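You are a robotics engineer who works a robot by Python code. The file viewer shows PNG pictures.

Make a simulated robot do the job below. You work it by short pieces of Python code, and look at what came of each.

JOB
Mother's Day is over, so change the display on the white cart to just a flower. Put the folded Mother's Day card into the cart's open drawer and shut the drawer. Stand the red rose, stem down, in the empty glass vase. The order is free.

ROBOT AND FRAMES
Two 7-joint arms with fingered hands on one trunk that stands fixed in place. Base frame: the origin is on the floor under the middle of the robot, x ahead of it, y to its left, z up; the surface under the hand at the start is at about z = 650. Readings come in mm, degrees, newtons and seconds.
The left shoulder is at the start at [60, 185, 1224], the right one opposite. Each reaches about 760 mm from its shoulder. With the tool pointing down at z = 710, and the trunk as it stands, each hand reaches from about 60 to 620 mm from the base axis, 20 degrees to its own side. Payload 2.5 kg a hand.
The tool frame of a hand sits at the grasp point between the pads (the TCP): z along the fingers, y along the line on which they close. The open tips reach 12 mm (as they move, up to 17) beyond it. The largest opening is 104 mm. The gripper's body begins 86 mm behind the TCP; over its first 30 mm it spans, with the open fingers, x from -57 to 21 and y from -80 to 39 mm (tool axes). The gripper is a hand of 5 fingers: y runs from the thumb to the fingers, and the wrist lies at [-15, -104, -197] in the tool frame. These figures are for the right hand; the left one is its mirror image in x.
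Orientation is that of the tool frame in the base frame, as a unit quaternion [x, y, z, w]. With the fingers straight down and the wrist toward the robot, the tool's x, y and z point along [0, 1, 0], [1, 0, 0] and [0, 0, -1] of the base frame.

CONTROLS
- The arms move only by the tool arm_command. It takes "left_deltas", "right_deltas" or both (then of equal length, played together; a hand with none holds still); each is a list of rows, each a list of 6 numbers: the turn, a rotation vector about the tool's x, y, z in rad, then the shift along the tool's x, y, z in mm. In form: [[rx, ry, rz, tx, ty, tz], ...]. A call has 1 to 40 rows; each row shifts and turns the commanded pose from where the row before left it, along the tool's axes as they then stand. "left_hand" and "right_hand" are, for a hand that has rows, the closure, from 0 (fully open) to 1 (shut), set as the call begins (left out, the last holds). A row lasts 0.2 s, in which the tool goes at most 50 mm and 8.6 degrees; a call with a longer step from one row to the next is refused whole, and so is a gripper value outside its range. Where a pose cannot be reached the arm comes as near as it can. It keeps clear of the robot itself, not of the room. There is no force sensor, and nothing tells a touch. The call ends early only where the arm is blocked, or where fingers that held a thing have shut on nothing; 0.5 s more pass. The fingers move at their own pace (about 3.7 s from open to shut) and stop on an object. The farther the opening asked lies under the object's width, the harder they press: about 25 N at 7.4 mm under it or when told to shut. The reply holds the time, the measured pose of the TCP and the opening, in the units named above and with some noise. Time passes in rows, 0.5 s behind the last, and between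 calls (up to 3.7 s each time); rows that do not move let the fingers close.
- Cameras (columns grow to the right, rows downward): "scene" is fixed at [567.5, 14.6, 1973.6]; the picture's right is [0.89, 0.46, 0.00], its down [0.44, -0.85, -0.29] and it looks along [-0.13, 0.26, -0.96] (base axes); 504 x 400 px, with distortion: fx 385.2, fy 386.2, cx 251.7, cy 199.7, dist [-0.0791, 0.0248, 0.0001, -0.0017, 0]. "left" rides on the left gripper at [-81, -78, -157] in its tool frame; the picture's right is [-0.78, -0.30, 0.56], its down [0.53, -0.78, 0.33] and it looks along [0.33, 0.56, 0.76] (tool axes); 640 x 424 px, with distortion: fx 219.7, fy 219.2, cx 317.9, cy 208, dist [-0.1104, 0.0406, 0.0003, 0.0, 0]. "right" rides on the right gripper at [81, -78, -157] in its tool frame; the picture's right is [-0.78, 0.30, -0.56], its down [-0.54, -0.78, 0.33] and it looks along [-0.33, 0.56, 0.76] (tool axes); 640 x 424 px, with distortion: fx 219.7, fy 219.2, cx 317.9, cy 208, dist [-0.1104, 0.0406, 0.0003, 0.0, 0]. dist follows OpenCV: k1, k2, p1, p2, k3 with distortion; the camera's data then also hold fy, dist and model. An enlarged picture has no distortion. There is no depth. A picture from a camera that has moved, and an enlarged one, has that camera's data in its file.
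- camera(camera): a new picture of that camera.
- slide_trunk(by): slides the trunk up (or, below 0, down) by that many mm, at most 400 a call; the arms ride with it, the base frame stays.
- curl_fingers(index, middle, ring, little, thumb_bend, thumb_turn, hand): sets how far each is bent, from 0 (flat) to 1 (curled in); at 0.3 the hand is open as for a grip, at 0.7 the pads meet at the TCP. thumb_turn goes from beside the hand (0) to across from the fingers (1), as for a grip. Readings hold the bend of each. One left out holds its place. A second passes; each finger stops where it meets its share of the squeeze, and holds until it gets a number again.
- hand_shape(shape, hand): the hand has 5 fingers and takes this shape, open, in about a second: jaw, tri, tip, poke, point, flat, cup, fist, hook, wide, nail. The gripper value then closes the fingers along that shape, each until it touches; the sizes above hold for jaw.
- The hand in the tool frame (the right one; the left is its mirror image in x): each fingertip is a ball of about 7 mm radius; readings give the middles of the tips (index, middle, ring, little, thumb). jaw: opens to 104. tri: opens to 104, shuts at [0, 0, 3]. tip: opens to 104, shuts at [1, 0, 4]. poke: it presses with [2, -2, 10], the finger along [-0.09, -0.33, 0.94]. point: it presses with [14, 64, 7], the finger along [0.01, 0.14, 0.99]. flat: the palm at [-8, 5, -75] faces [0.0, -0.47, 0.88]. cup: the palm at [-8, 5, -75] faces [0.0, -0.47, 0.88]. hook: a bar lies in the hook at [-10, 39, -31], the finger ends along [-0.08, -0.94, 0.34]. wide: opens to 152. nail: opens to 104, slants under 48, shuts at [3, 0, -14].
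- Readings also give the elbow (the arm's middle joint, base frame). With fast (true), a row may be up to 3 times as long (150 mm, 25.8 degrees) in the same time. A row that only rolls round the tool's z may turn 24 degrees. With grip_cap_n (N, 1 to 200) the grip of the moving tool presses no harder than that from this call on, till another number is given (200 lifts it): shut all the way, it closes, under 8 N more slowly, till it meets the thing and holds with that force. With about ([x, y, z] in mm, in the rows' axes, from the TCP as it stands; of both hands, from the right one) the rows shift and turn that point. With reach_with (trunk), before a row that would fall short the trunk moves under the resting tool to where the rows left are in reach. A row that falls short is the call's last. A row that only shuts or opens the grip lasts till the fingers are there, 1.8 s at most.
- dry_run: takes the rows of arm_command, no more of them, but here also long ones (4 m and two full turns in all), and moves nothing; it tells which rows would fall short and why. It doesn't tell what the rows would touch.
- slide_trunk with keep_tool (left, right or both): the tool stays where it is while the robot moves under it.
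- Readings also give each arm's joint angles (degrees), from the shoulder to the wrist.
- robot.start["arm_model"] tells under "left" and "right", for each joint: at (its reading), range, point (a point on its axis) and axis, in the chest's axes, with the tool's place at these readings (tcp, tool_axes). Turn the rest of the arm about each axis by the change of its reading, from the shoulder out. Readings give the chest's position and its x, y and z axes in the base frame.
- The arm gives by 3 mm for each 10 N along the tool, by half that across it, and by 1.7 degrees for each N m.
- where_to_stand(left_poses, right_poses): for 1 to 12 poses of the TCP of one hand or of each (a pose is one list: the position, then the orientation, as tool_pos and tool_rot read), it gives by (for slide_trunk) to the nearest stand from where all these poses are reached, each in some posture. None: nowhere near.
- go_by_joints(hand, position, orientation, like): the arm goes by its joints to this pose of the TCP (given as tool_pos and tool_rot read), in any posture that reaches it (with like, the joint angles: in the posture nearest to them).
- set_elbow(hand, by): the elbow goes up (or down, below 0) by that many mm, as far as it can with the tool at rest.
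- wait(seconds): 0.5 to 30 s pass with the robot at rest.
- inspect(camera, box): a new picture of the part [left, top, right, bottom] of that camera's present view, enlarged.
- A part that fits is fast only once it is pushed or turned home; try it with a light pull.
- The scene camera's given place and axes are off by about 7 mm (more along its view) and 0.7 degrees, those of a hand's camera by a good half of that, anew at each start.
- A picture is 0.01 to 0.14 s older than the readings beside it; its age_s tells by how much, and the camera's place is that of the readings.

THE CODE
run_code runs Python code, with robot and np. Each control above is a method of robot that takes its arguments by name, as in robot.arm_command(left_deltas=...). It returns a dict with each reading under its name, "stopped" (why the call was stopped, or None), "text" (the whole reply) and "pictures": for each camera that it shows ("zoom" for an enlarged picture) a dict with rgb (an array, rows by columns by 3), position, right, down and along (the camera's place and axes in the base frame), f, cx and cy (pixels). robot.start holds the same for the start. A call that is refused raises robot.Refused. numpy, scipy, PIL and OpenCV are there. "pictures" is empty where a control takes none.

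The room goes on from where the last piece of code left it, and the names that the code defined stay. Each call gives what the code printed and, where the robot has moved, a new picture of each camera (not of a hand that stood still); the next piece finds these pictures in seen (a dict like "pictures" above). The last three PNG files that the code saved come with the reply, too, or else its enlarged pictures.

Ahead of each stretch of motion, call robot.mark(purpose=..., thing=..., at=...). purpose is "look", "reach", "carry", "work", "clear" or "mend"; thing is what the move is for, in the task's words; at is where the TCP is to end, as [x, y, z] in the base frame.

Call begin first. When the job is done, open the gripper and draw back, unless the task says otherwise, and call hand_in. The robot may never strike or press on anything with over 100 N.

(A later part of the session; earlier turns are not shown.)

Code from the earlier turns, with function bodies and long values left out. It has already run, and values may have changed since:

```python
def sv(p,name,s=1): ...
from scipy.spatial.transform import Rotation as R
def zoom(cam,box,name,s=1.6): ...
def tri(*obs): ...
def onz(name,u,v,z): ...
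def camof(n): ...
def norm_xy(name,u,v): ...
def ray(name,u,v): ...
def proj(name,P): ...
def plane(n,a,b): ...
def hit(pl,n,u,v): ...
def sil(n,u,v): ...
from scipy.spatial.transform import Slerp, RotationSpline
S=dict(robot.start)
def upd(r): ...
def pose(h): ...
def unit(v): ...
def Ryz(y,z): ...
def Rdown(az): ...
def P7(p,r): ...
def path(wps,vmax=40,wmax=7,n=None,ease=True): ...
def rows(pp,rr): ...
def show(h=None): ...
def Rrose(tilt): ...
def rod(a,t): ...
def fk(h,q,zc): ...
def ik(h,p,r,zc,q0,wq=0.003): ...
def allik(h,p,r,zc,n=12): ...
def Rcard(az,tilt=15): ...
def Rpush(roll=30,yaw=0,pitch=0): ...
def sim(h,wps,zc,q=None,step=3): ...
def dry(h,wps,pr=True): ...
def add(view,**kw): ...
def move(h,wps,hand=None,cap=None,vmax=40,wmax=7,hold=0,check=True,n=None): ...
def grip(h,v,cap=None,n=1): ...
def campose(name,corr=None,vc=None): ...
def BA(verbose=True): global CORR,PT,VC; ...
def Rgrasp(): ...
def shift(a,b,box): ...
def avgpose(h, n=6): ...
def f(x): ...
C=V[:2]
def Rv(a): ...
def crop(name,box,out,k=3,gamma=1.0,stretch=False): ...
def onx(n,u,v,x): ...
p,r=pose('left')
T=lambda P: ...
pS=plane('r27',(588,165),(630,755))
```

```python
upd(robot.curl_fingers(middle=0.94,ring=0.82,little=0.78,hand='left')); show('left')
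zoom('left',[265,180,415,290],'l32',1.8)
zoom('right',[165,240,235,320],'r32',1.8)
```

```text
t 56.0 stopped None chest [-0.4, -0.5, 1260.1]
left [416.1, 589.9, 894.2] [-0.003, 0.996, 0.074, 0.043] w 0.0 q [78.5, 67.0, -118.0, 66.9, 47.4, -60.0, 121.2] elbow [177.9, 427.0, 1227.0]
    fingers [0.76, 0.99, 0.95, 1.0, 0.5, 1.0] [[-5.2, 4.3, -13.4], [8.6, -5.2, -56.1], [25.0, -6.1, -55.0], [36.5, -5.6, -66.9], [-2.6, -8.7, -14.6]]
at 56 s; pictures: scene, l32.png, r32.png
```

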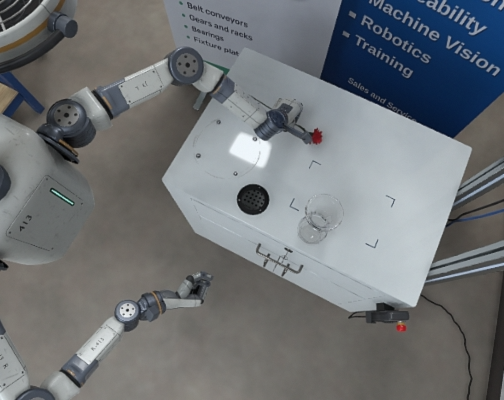

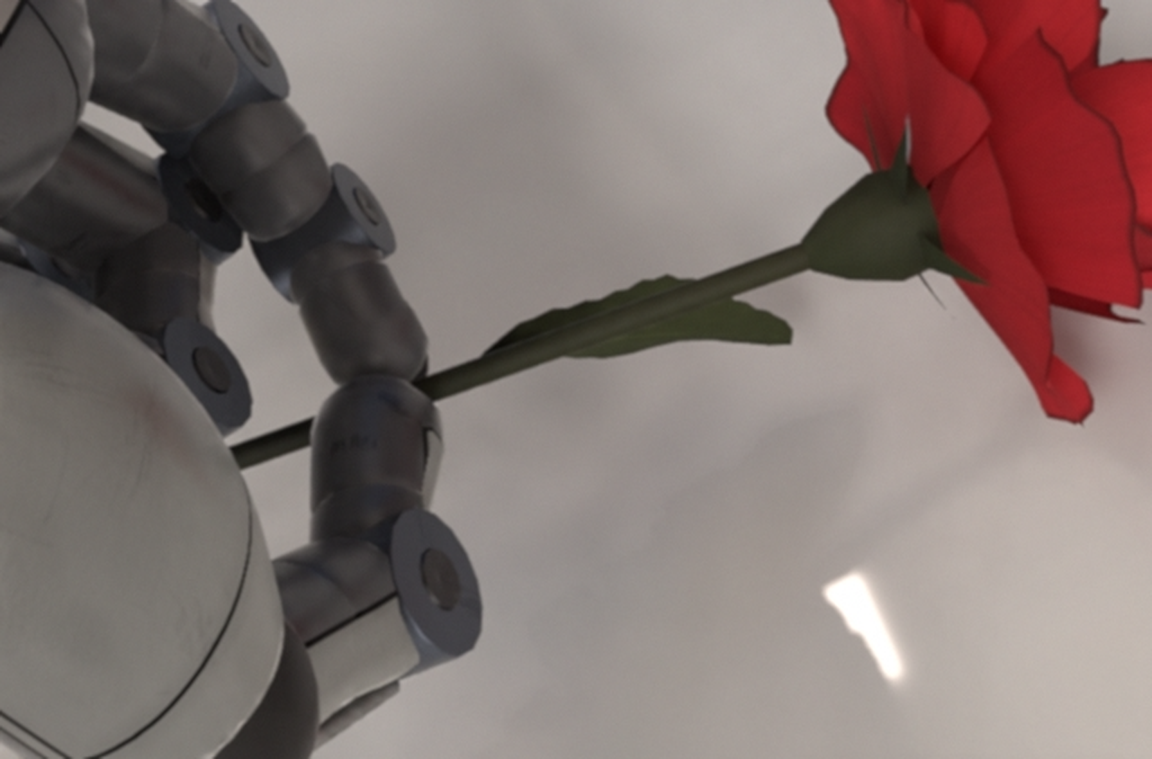

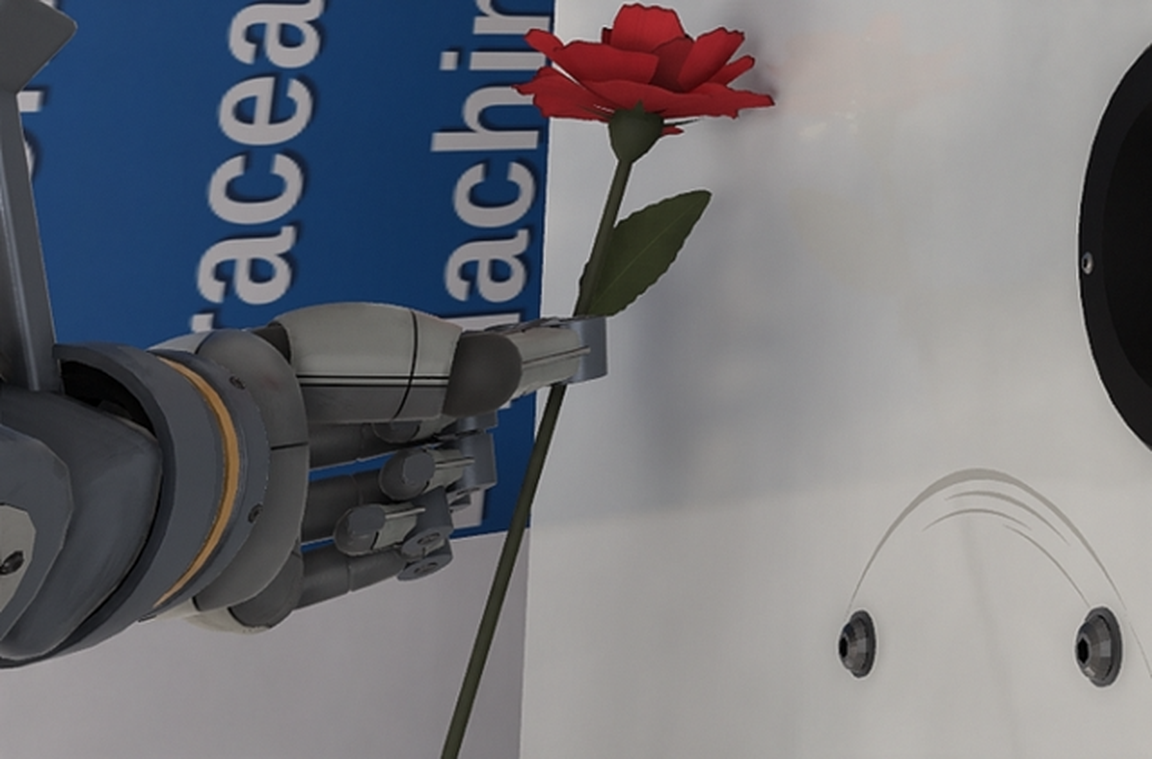

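```python
upd(robot.wait(seconds=4.5)); show('left')
zoom('left',[265,180,415,290],'l33',1.8)
zoom('right',[165,240,235,320],'r33',1.8)
```

```text
t 60.5 stopped None chest [-0.4, -0.5, 1260.1]
left [416.1, 589.9, 894.2] [-0.003, 0.996, 0.074, 0.043] w 0.0 q [78.5, 67.0, -118.0, 66.9, 47.4, -60.0, 121.2] elbow [177.9, 427.0, 1227.0]
    fingers [0.76, 0.98, 0.94, 1.0, 0.5, 1.0] [[-5.2, 4.3, -13.4], [9.0, -4.7, -54.6], [24.9, -6.1, -54.4], [36.5, -5.6, -66.9], [-2.6, -8.7, -14.6]]
at 61 s; pictures: scene, l33.png, r33.png
```

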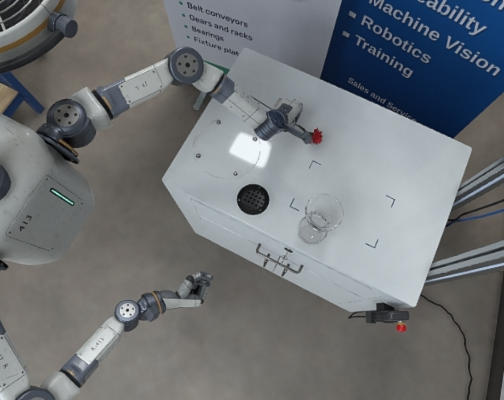

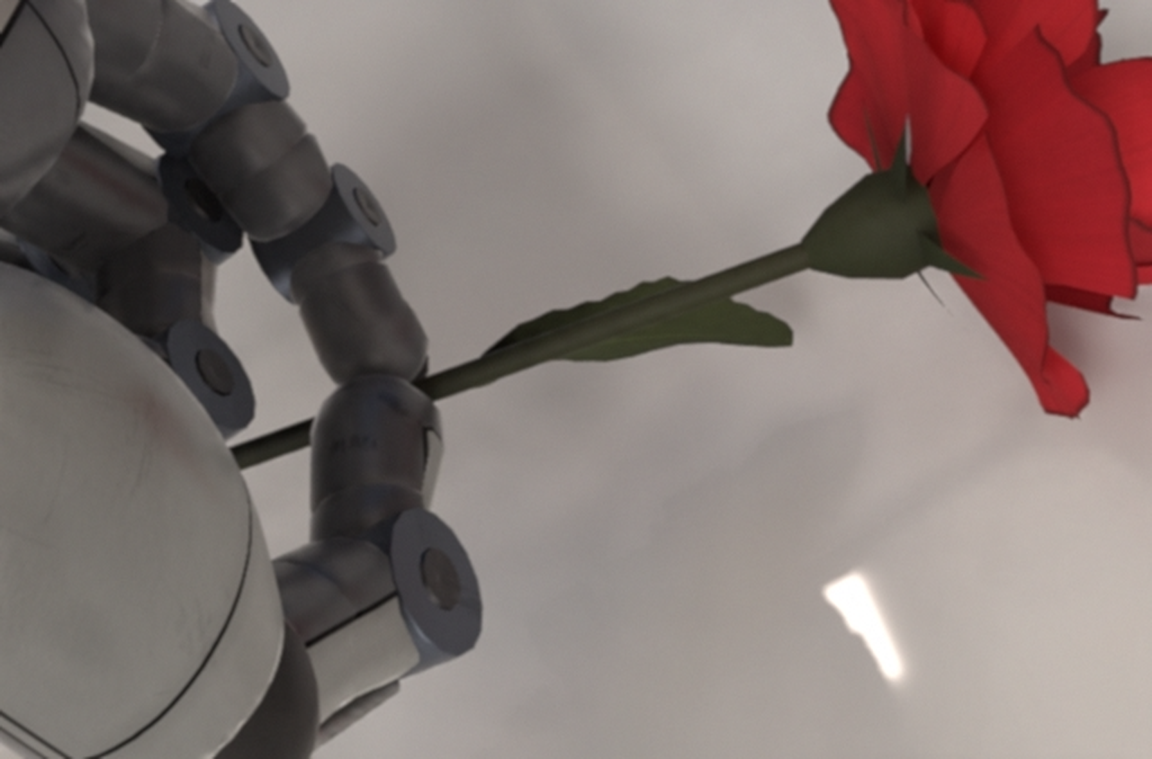

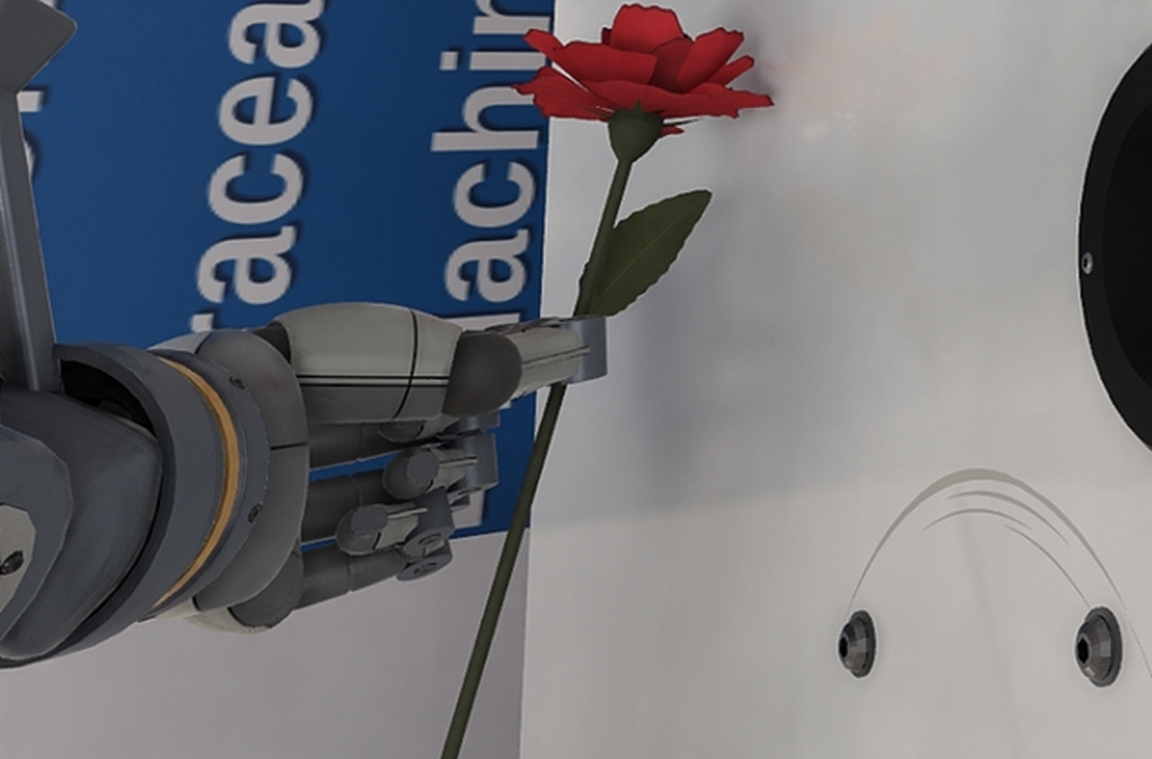

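```python
for i in range(3):
    upd(robot.curl_fingers(ring=0.81,hand='left')); print(S['clock'],S['left_bend'],S['left_fingertips'][2])
    if S['left_bend'][2]<=0.84: break
zoom('left',[265,180,415,290],'l34',1.8)
zoom('right',[165,240,235,320],'r34',1.8)
```

```text
61.4 [0.76, 0.97, 0.93, 0.98, 0.5, 1.0] [25.2, -8.2, -51.8]
62.3 [0.76, 0.96, 0.92, 0.94, 0.5, 1.0] [24.9, -7.5, -49.6]
63.2 [0.76, 0.95, 0.91, 0.92, 0.5, 1.0] [25.1, -9.3, -47.2]
at 63 s; pictures: scene, l34.png, r34.png
```

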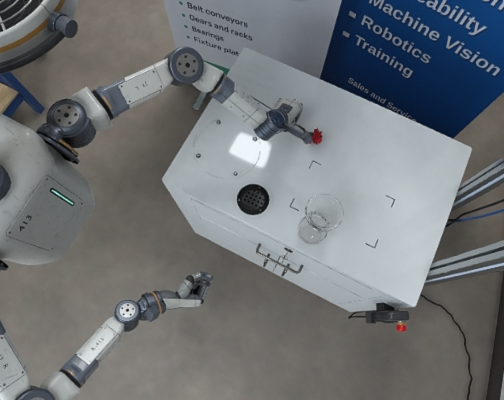

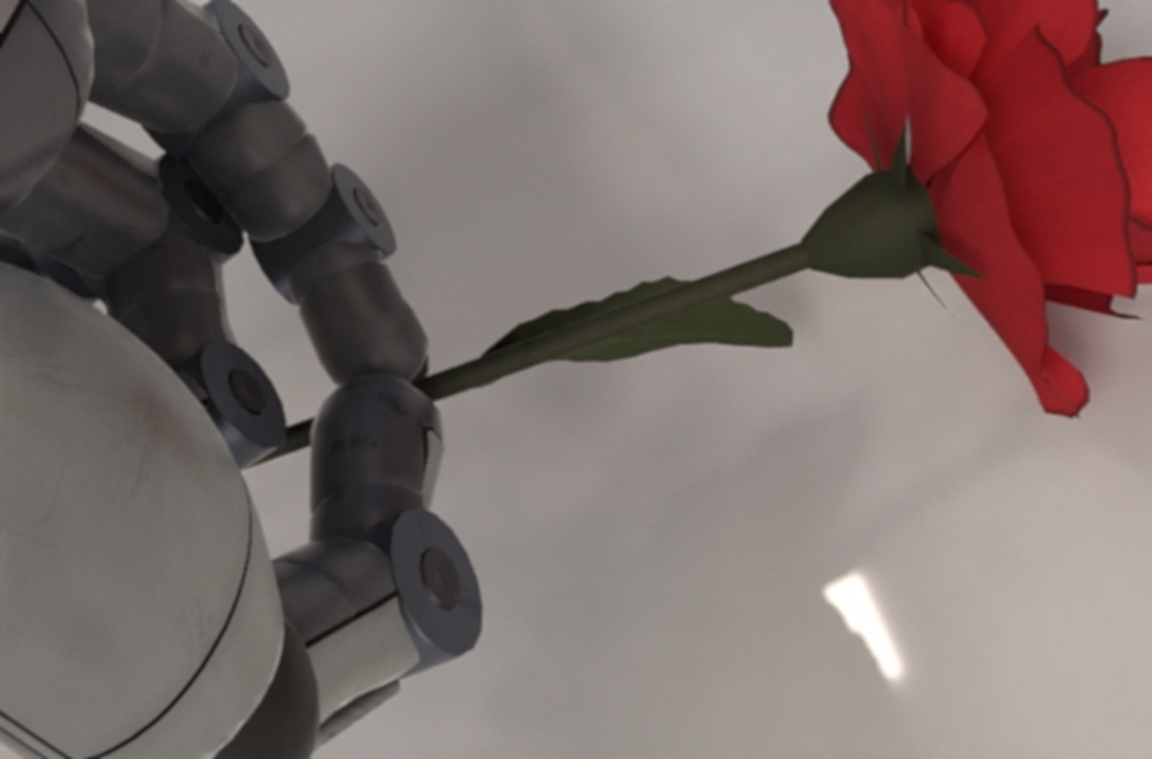

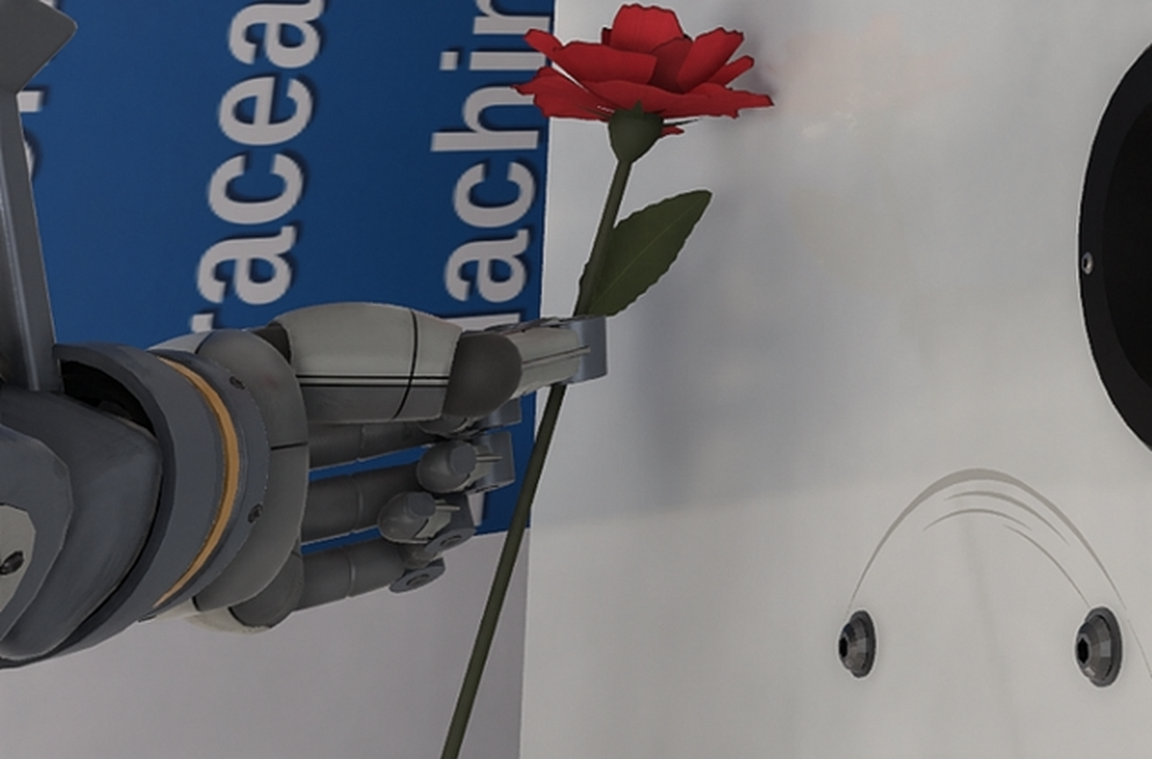

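```python
for i in range(4):
    upd(robot.curl_fingers(ring=0.75,hand='left')); print(S['clock'],S['left_bend'],S['left_fingertips'][2:4])
    if S['left_bend'][2]<=0.83: break
zoom('left',[265,180,415,290],'l35',1.8)
zoom('right',[165,240,235,320],'r35',1.8)
```

```text
64.1 [0.76, 0.94, 0.88, 0.92, 0.5, 1.0] [[24.7, -7.7, -42.8], [36.6, -7.2, -54.6]]
65.0 [0.76, 0.94, 0.87, 0.91, 0.5, 1.0] [[24.8, -8.4, -40.7], [35.5, -8.1, -53.1]]
65.9 [0.76, 0.94, 0.86, 0.9, 0.5, 1.0] [[25.1, -9.4, -38.2], [35.2, -8.9, -51.0]]
66.8 [0.76, 0.94, 0.86, 0.9, 0.5, 1.0] [[25.2, -9.1, -35.5], [35.2, -8.9, -51.0]]
at 67 s; pictures: scene, l35.png, r35.png
```

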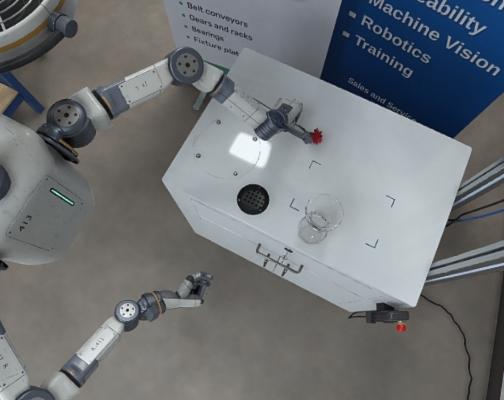

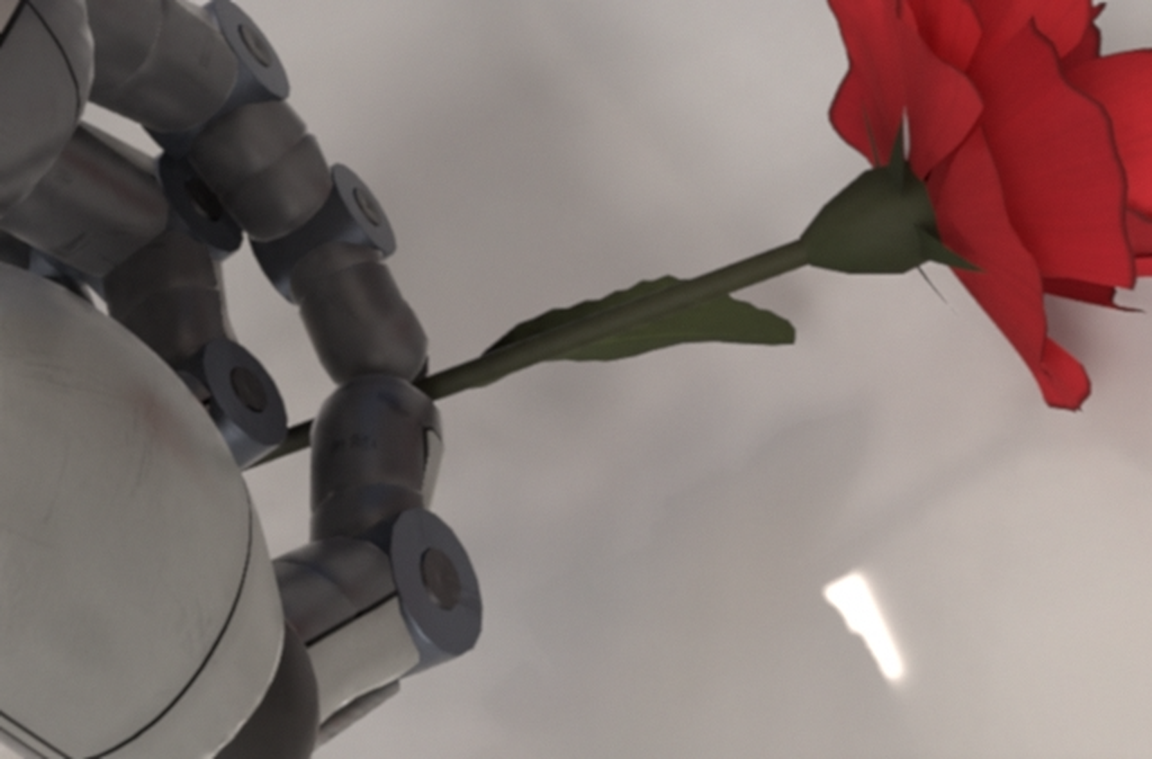

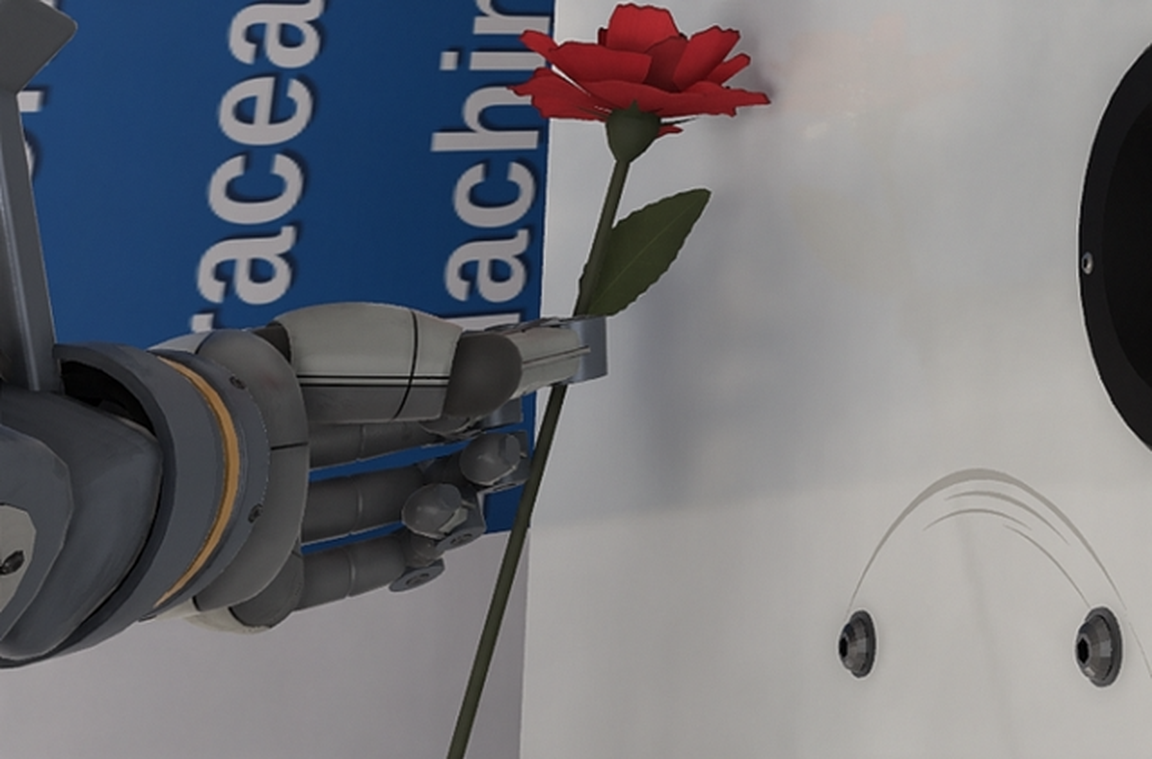

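```python
for i in range(5):
    upd(robot.curl_fingers(ring=0.79,hand='left')); print(S['clock'],S['left_bend'],S['left_fingertips'][2:4])
    if S['left_fingertips'][2][2]>=-24: break
zoom('left',[265,180,415,290],'l36',1.8)
zoom('right',[165,240,235,320],'r36',1.8)
zoom('scene',[215,75,340,160],'s36',2)
```

```text
67.7 [0.76, 0.94, 0.86, 0.9, 0.5, 1.0] [[25.9, -12.8, -35.5], [35.2, -8.9, -51.0]]
68.6 [0.76, 0.94, 0.85, 0.9, 0.5, 1.0] [[24.5, -11.9, -34.3], [35.2, -8.9, -51.0]]
69.5 [0.76, 0.94, 0.83, 0.9, 0.5, 1.0] [[24.6, -9.0, -30.3], [35.2, -8.9, -51.0]]
70.4 [0.76, 0.94, 0.83, 0.9, 0.5, 1.0] [[25.0, -12.3, -30.2], [35.2, -8.9, -51.0]]
71.3 [0.76, 0.94, 0.82, 0.9, 0.5, 1.0] [[25.4, -8.9, -26.6], [35.2, -8.9, -51.0]]
at 71 s; pictures: scene, l36.png, r36.png, s36.png
```

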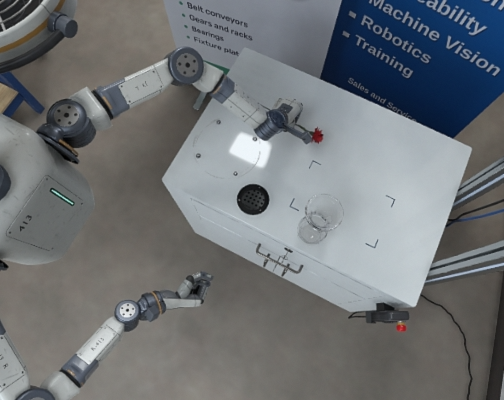

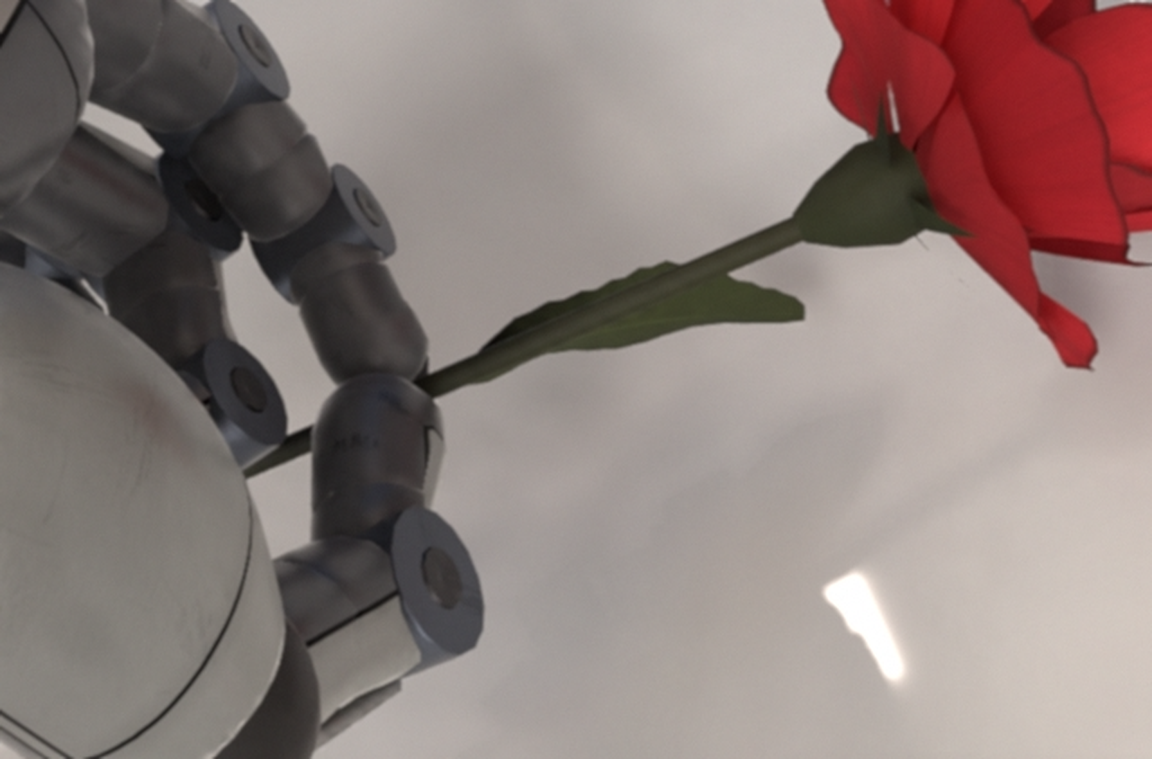

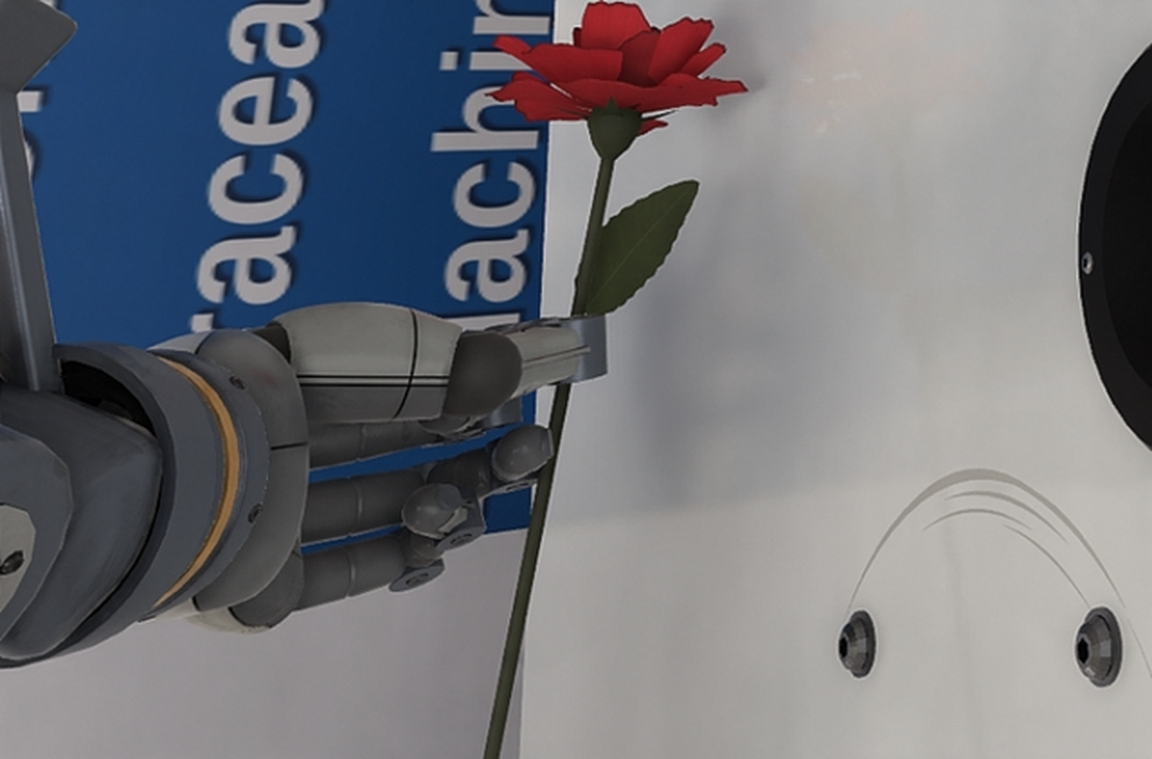

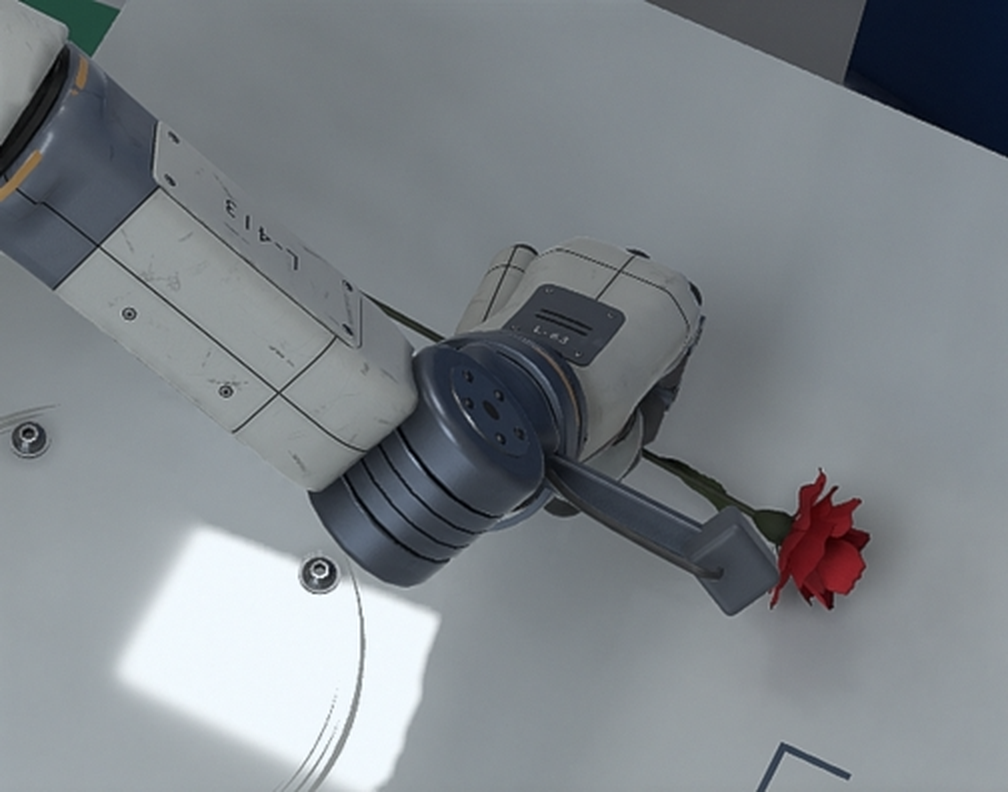

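```python
p,r=pose('left'); T=lambda P: r.inv().apply(P-p)
pS=plane('r36',(608,159),(491,755))
for uv in [(798,228),(440,382),(290,449)]: P=hit(pS,'l36',*uv); print(uv,P,T(P))
for uv in [(757,517),(650,455),(372,302)]: P=hit(pS,'s36',*uv); print(uv,P,T(P))
Kt=T(hit(pS,'l36',798,228)); d=unit(T(hit(pS,'s36',372,302))-T(hit(pS,'s36',757,517))); Et=Kt+270*d; print(Kt,d*100,Et)
def Rins(d,lam,a):
    lam,a=np.radians([lam,a]); u=np.array([np.sin(lam)*np.cos(a),np.sin(lam)*np.sin(a),np.cos(lam)]); Y=np.array([-np.sin(a),np.cos(a),0])
    y=unit(np.array([0,1.,0])-d*d[1])
    return R.from_matrix(np.stack([-u,Y,np.cross(-u,Y)],1)@np.stack([d,y,np.cross(d,y)],1).T),u
NECK=np.array([*C,1005.])
for a in [-15,-5,5]:
    Ri,u=Rins(d,10,a)
    Ptop=NECK+u*(120/u[2])-Ri.apply(Et); Pbot=NECK-u*65-Ri.apply(Et)
    sl=Slerp([0,1],R.concatenate([r,Ri]))
    wl=[(p,r),(np.array([430,580,980.]),sl(.15)),(np.array([540,480,1235.]),sl(.7)),(Ptop+[-12,50,0],sl(.97)),(Ptop,Ri),(Pbot,Ri),(Pbot+Ri.apply([0,0,-120])+[0,0,10],Ri)]
    print(a,Ptop,Pbot,dry('left',wl,False)[:150])
print(Ri.as_matrix()*100)
```

```text
(798, 228) [474.1 585.  897.1] [-58.   -5.1   1.4]
(440, 382) [427.1 585.7 903.9] [-11.8  -2.9  -9.2]
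(290, 449) [406.  585.6 907. ] [  9.   -2.2 -14.1]
(757, 517) [475.3 585.4 896.8] [-59.2  -4.8   1.8]
(650, 455) [428.3 587.1 903.3] [-12.9  -1.5  -8.3]
(372, 302) [307.7 588.2 920.9] [105.7   3.6 -35.8]
[-58.   -5.1   1.4] [ 97.4   5.  -22.2] [204.9   8.3 -58.6]
-15 [ 676.7  293.8 1332.7] [ 645.3  302.2 1148.7] every row is in reach
-5 [ 678.4  305.8 1332.7] [ 646.1  308.6 1148.7] every row is in reach
5 [ 678.   317.9 1332.7] [ 645.6  315.1 1148.7] every row is in reach
[[  5.4  -9.6  99.4]
 [ -4.4  99.4   9.8]
 [-99.8  -4.9   4.9]]
at 71 s; pictures: scene
```

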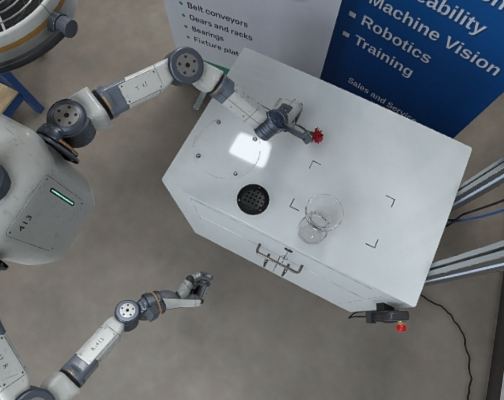

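```python
robot.mark(purpose='carry',thing='red rose',at=[646,310,1150])
Ri,u=Rins(d,10,0)
Ptop=NECK+u*(120/u[2])-Ri.apply(Et); Pbot=NECK-u*65-Ri.apply(Et)
sl=Slerp([0,1],R.concatenate([r,Ri]))
sim('left',[(p,r),(np.array([430,580,980.]),sl(.15)),(np.array([540,480,1235.]),sl(.7)),(Ptop+[-12,50,0],sl(.97)),(Ptop,Ri),(Pbot,Ri)],1260)
move('left',[(np.array([422,586,945.]),sl(.1))],vmax=14,wmax=3)
zoom('left',[265,180,415,290],'l37',1.8)
zoom('right',[140,230,230,340],'r37',1.8)
```

```text
[416.1 589.9 894.2] [  78.3   66.9 -118.    66.9   47.5  -59.8  121.3] 0.0 el [ 177.5  426.5 1226. ] wr [ 385.6  457.4 1071.9]
[428.2 581.4 971.6] [  88.1   80.3 -113.1   84.5   40.   -64.1  123.9] 0.0 el [ 123.2  448.  1250. ] wr [ 360.3  452.7 1141.7]
[ 460.3  554.  1082. ] [  97.2   90.  -104.7   99.5   35.3  -66.6  128.8] 0.0 el [  79.7  455.  1257.3] wr [ 337.2  431.9 1223.4]
[ 505.9  511.7 1182.5] [102.7  88.5 -99.1 106.   30.8 -67.8 140.6] 0.0 el [  86.6  454.4 1262.7] wr [ 340.2  395.8 1278.4]
[ 568.8  457.5 1266.2] [104.   76.7 -96.  102.9  22.4 -69.2 157.2] 0.0 el [ 139.6  443.1 1277.7] wr [ 379.6  346.4 1310. ]
[ 647.   392.7 1325.7] [102.3  57.1 -93.8  88.   13.2 -69.8 171.1] 0.0 el [ 220.1  400.7 1293.4] wr [ 451.1  284.4 1326.1]
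[ 676.3  311.8 1303.4] [ 81.1  42.  -71.3  83.5  -6.  -77.3 172. ] 0.0 el [ 271.6  351.7 1233.4] wr [ 480.9  204.6 1283.8]
[ 655.9  311.8 1186.9] [ 49.8  37.2 -47.6  87.1 -29.3 -72.5 172. ] 0.0 el [ 239.6  336.6 1125.7] wr [ 460.5  204.6 1167.3]
[ 646.   311.8 1148.7] [ 39.8  33.2 -39.1  86.9 -37.9 -68.4 172. ] 0.0 el [ 221.   322.3 1091.2] wr [ 450.6  204.6 1129.1]
t 73.0 stopped None chest [-0.3, -0.5, 1260.1]
left [420.5, 585.6, 947.2] [-0.006, 0.99, 0.068, 0.123] w 0.0 q [84.5, 77.9, -113.9, 80.9, 40.5, -62.2, 124.7] elbow [134.1, 446.8, 1242.1]
    fingers [0.76, 0.94, 0.82, 0.9, 0.5, 1.0] [[-5.2, 4.3, -13.4], [8.5, -12.0, -48.2], [25.4, -8.9, -26.6], [35.2, -8.9, -51.0], [-3.2, -9.4, -15.9]]
rows 6 err [-1.5 -0.4  2.2] [0.2 0.4 0.1]
at 73 s; pictures: scene, left, l37.png, r37.png
```

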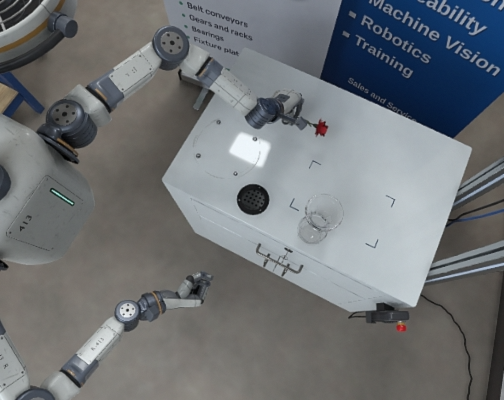

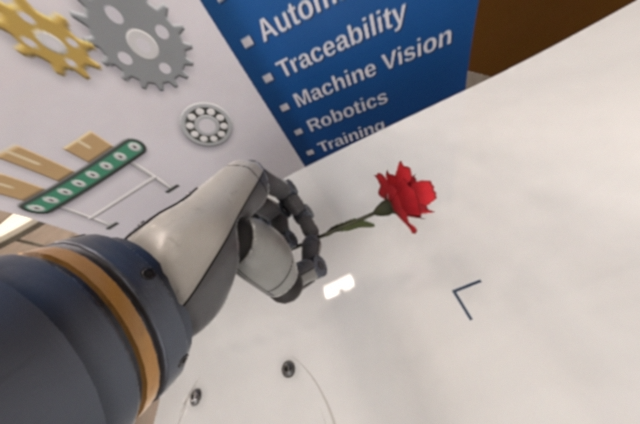

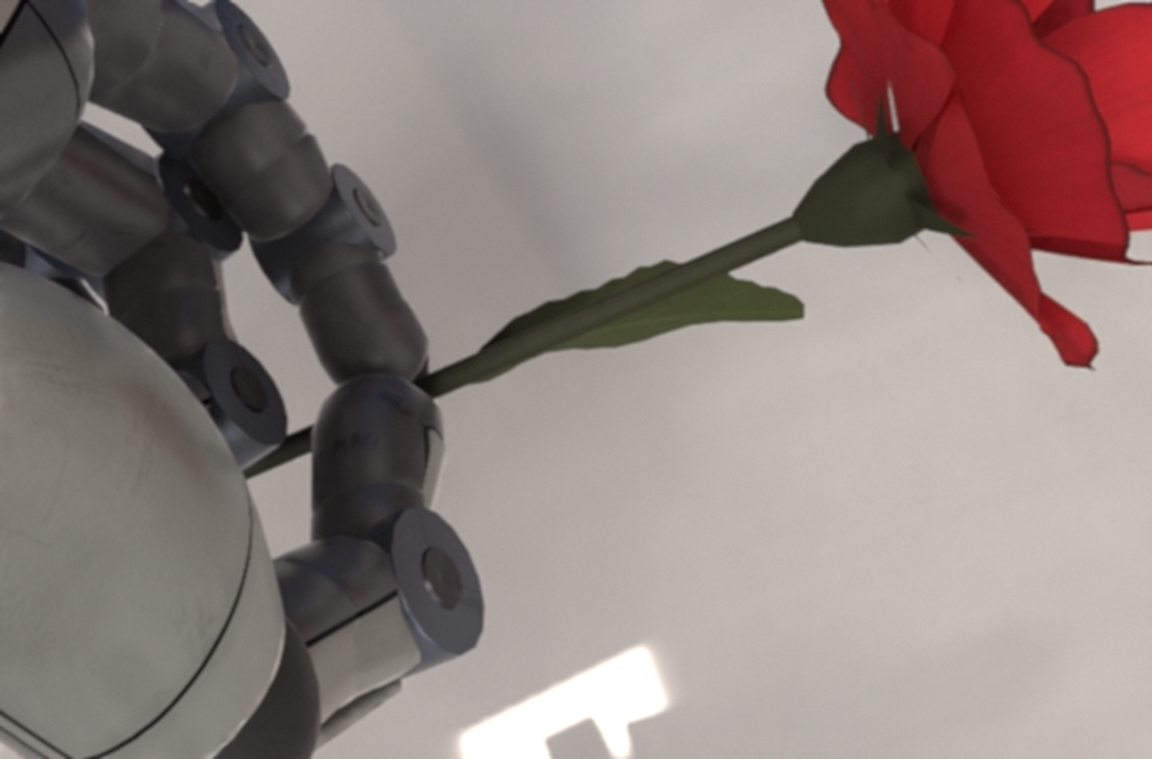

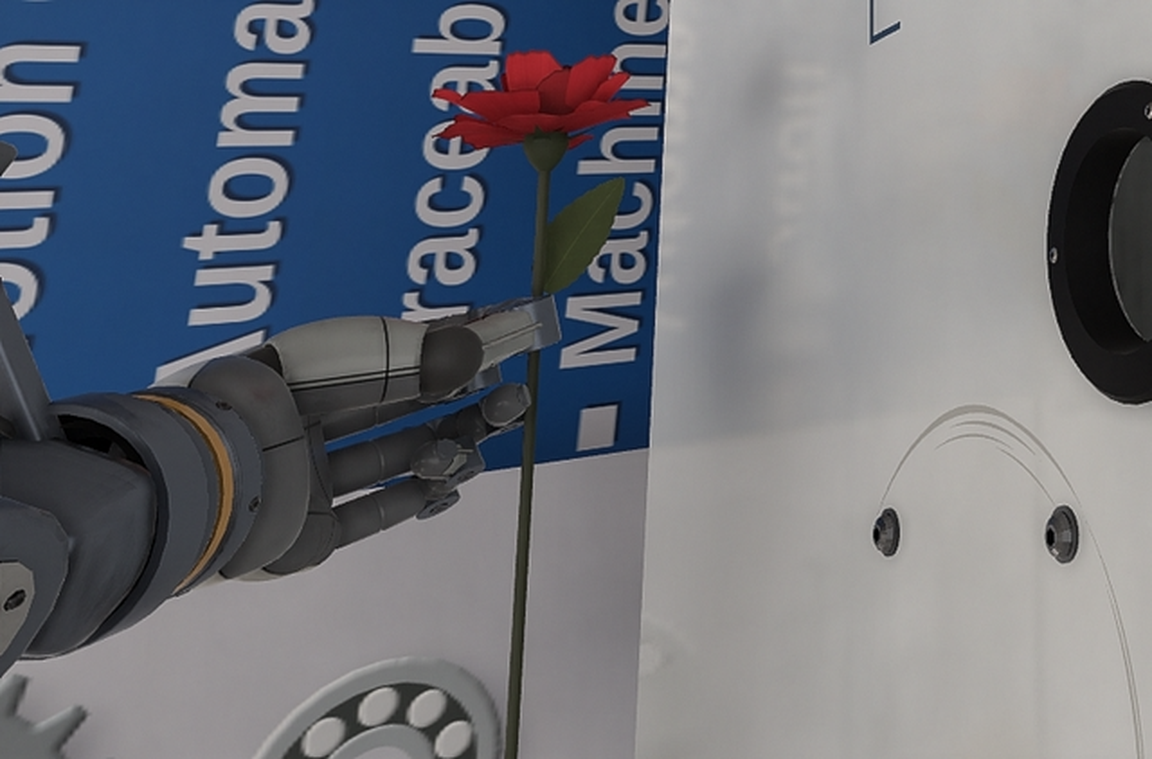

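```python
Ri,u=Rins(d,10,-8)
Ptop=NECK+u*(120/u[2])-Ri.apply(Et); Pbot=NECK-u*65-Ri.apply(Et)
p,r=pose('left'); sl=Slerp([0,1],R.concatenate([r,Ri]))
wl=[(np.array([530,485,1225.]),sl(.62)),(Ptop+[-30,60,-3],sl(.93)),(Ptop,Ri)]
pp,rr=path([(p,r)]+wl,28,4.5); EE=pp+rr.apply(Et)
print(np.c_[EE,np.linalg.norm(EE[:,:2]-C,axis=1)])
near=np.linalg.norm(EE[:,:2]-C,axis=1)<90
assert EE[near,2].min()>1108 and EE[:,2].min()>900
move('left',wl,vmax=28,wmax=4.5)
zoom('scene',[285,130,420,250],'s38',2)
zoom('right',[20,60,220,200],'r38',1.8)
zoom('left',[200,160,440,340],'l38',1.8)
```

```text
[[ 207.4  586.9  954.5  488. ]
 [ 208.9  586.4  958.1  486.5]
 [ 212.5  585.2  965.2  482.8]
 [ 219.7  582.5  975.5  475.4]
 [ 228.7  578.6  985.6  465.8]
 [ 239.5  573.6  995.5  454.1]
 [ 252.2  567.5 1005.3  440.2]
 [ 266.7  560.3 1014.9  424.3]
 [ 282.9  552.1 1024.4  406.4]
 [ 300.7  542.9 1033.8  386.6]
 [ 320.1  532.7 1043.1  365. ]
 [ 341.   521.5 1052.3  341.6]
 [ 363.5  509.5 1061.4  316.6]
 [ 387.4  496.6 1070.4  289.9]
 [ 412.1  483.  1080.   262.4]
 [ 437.3  468.9 1089.9  234.2]
 [ 462.8  454.  1099.8  205.4]
 [ 488.8  438.  1109.1  175.9]
 [ 515.1  420.6 1117.5  145.4]
 [ 541.6  401.5 1124.   114. ]
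 [ 567.7  380.3 1127.6   81.9]
 [ 592.   356.9 1127.1   50.3]
 [ 612.1  332.  1126.2   22.7]
 [ 624.1  315.1 1125.5   16.2]
 [ 629.9  306.6 1125.    21.2]]
t 78.2 stopped None chest [0.6, -0.2, 1261.7]
left [680.9, 302.2, 1331.8] [0.025, 0.69, -0.067, 0.72] w 0.0 q [85.6, 45.8, -72.4, 85.4, 1.1, -68.7, 169.1] elbow [260.4, 365.5, 1252.3]
    fingers [0.76, 0.94, 0.82, 0.9, 0.5, 1.0] [[-5.2, 4.3, -13.4], [8.5, -12.0, -48.2], [25.4, -8.9, -26.6], [35.2, -8.9, -51.0], [-3.2, -9.4, -15.9]]
rows 24 err [ 2.8  0.1 -0.9] [-0.  -0.2  0.4]
at 78 s; pictures: scene, left, s38.png, r38.png, l38.png
```

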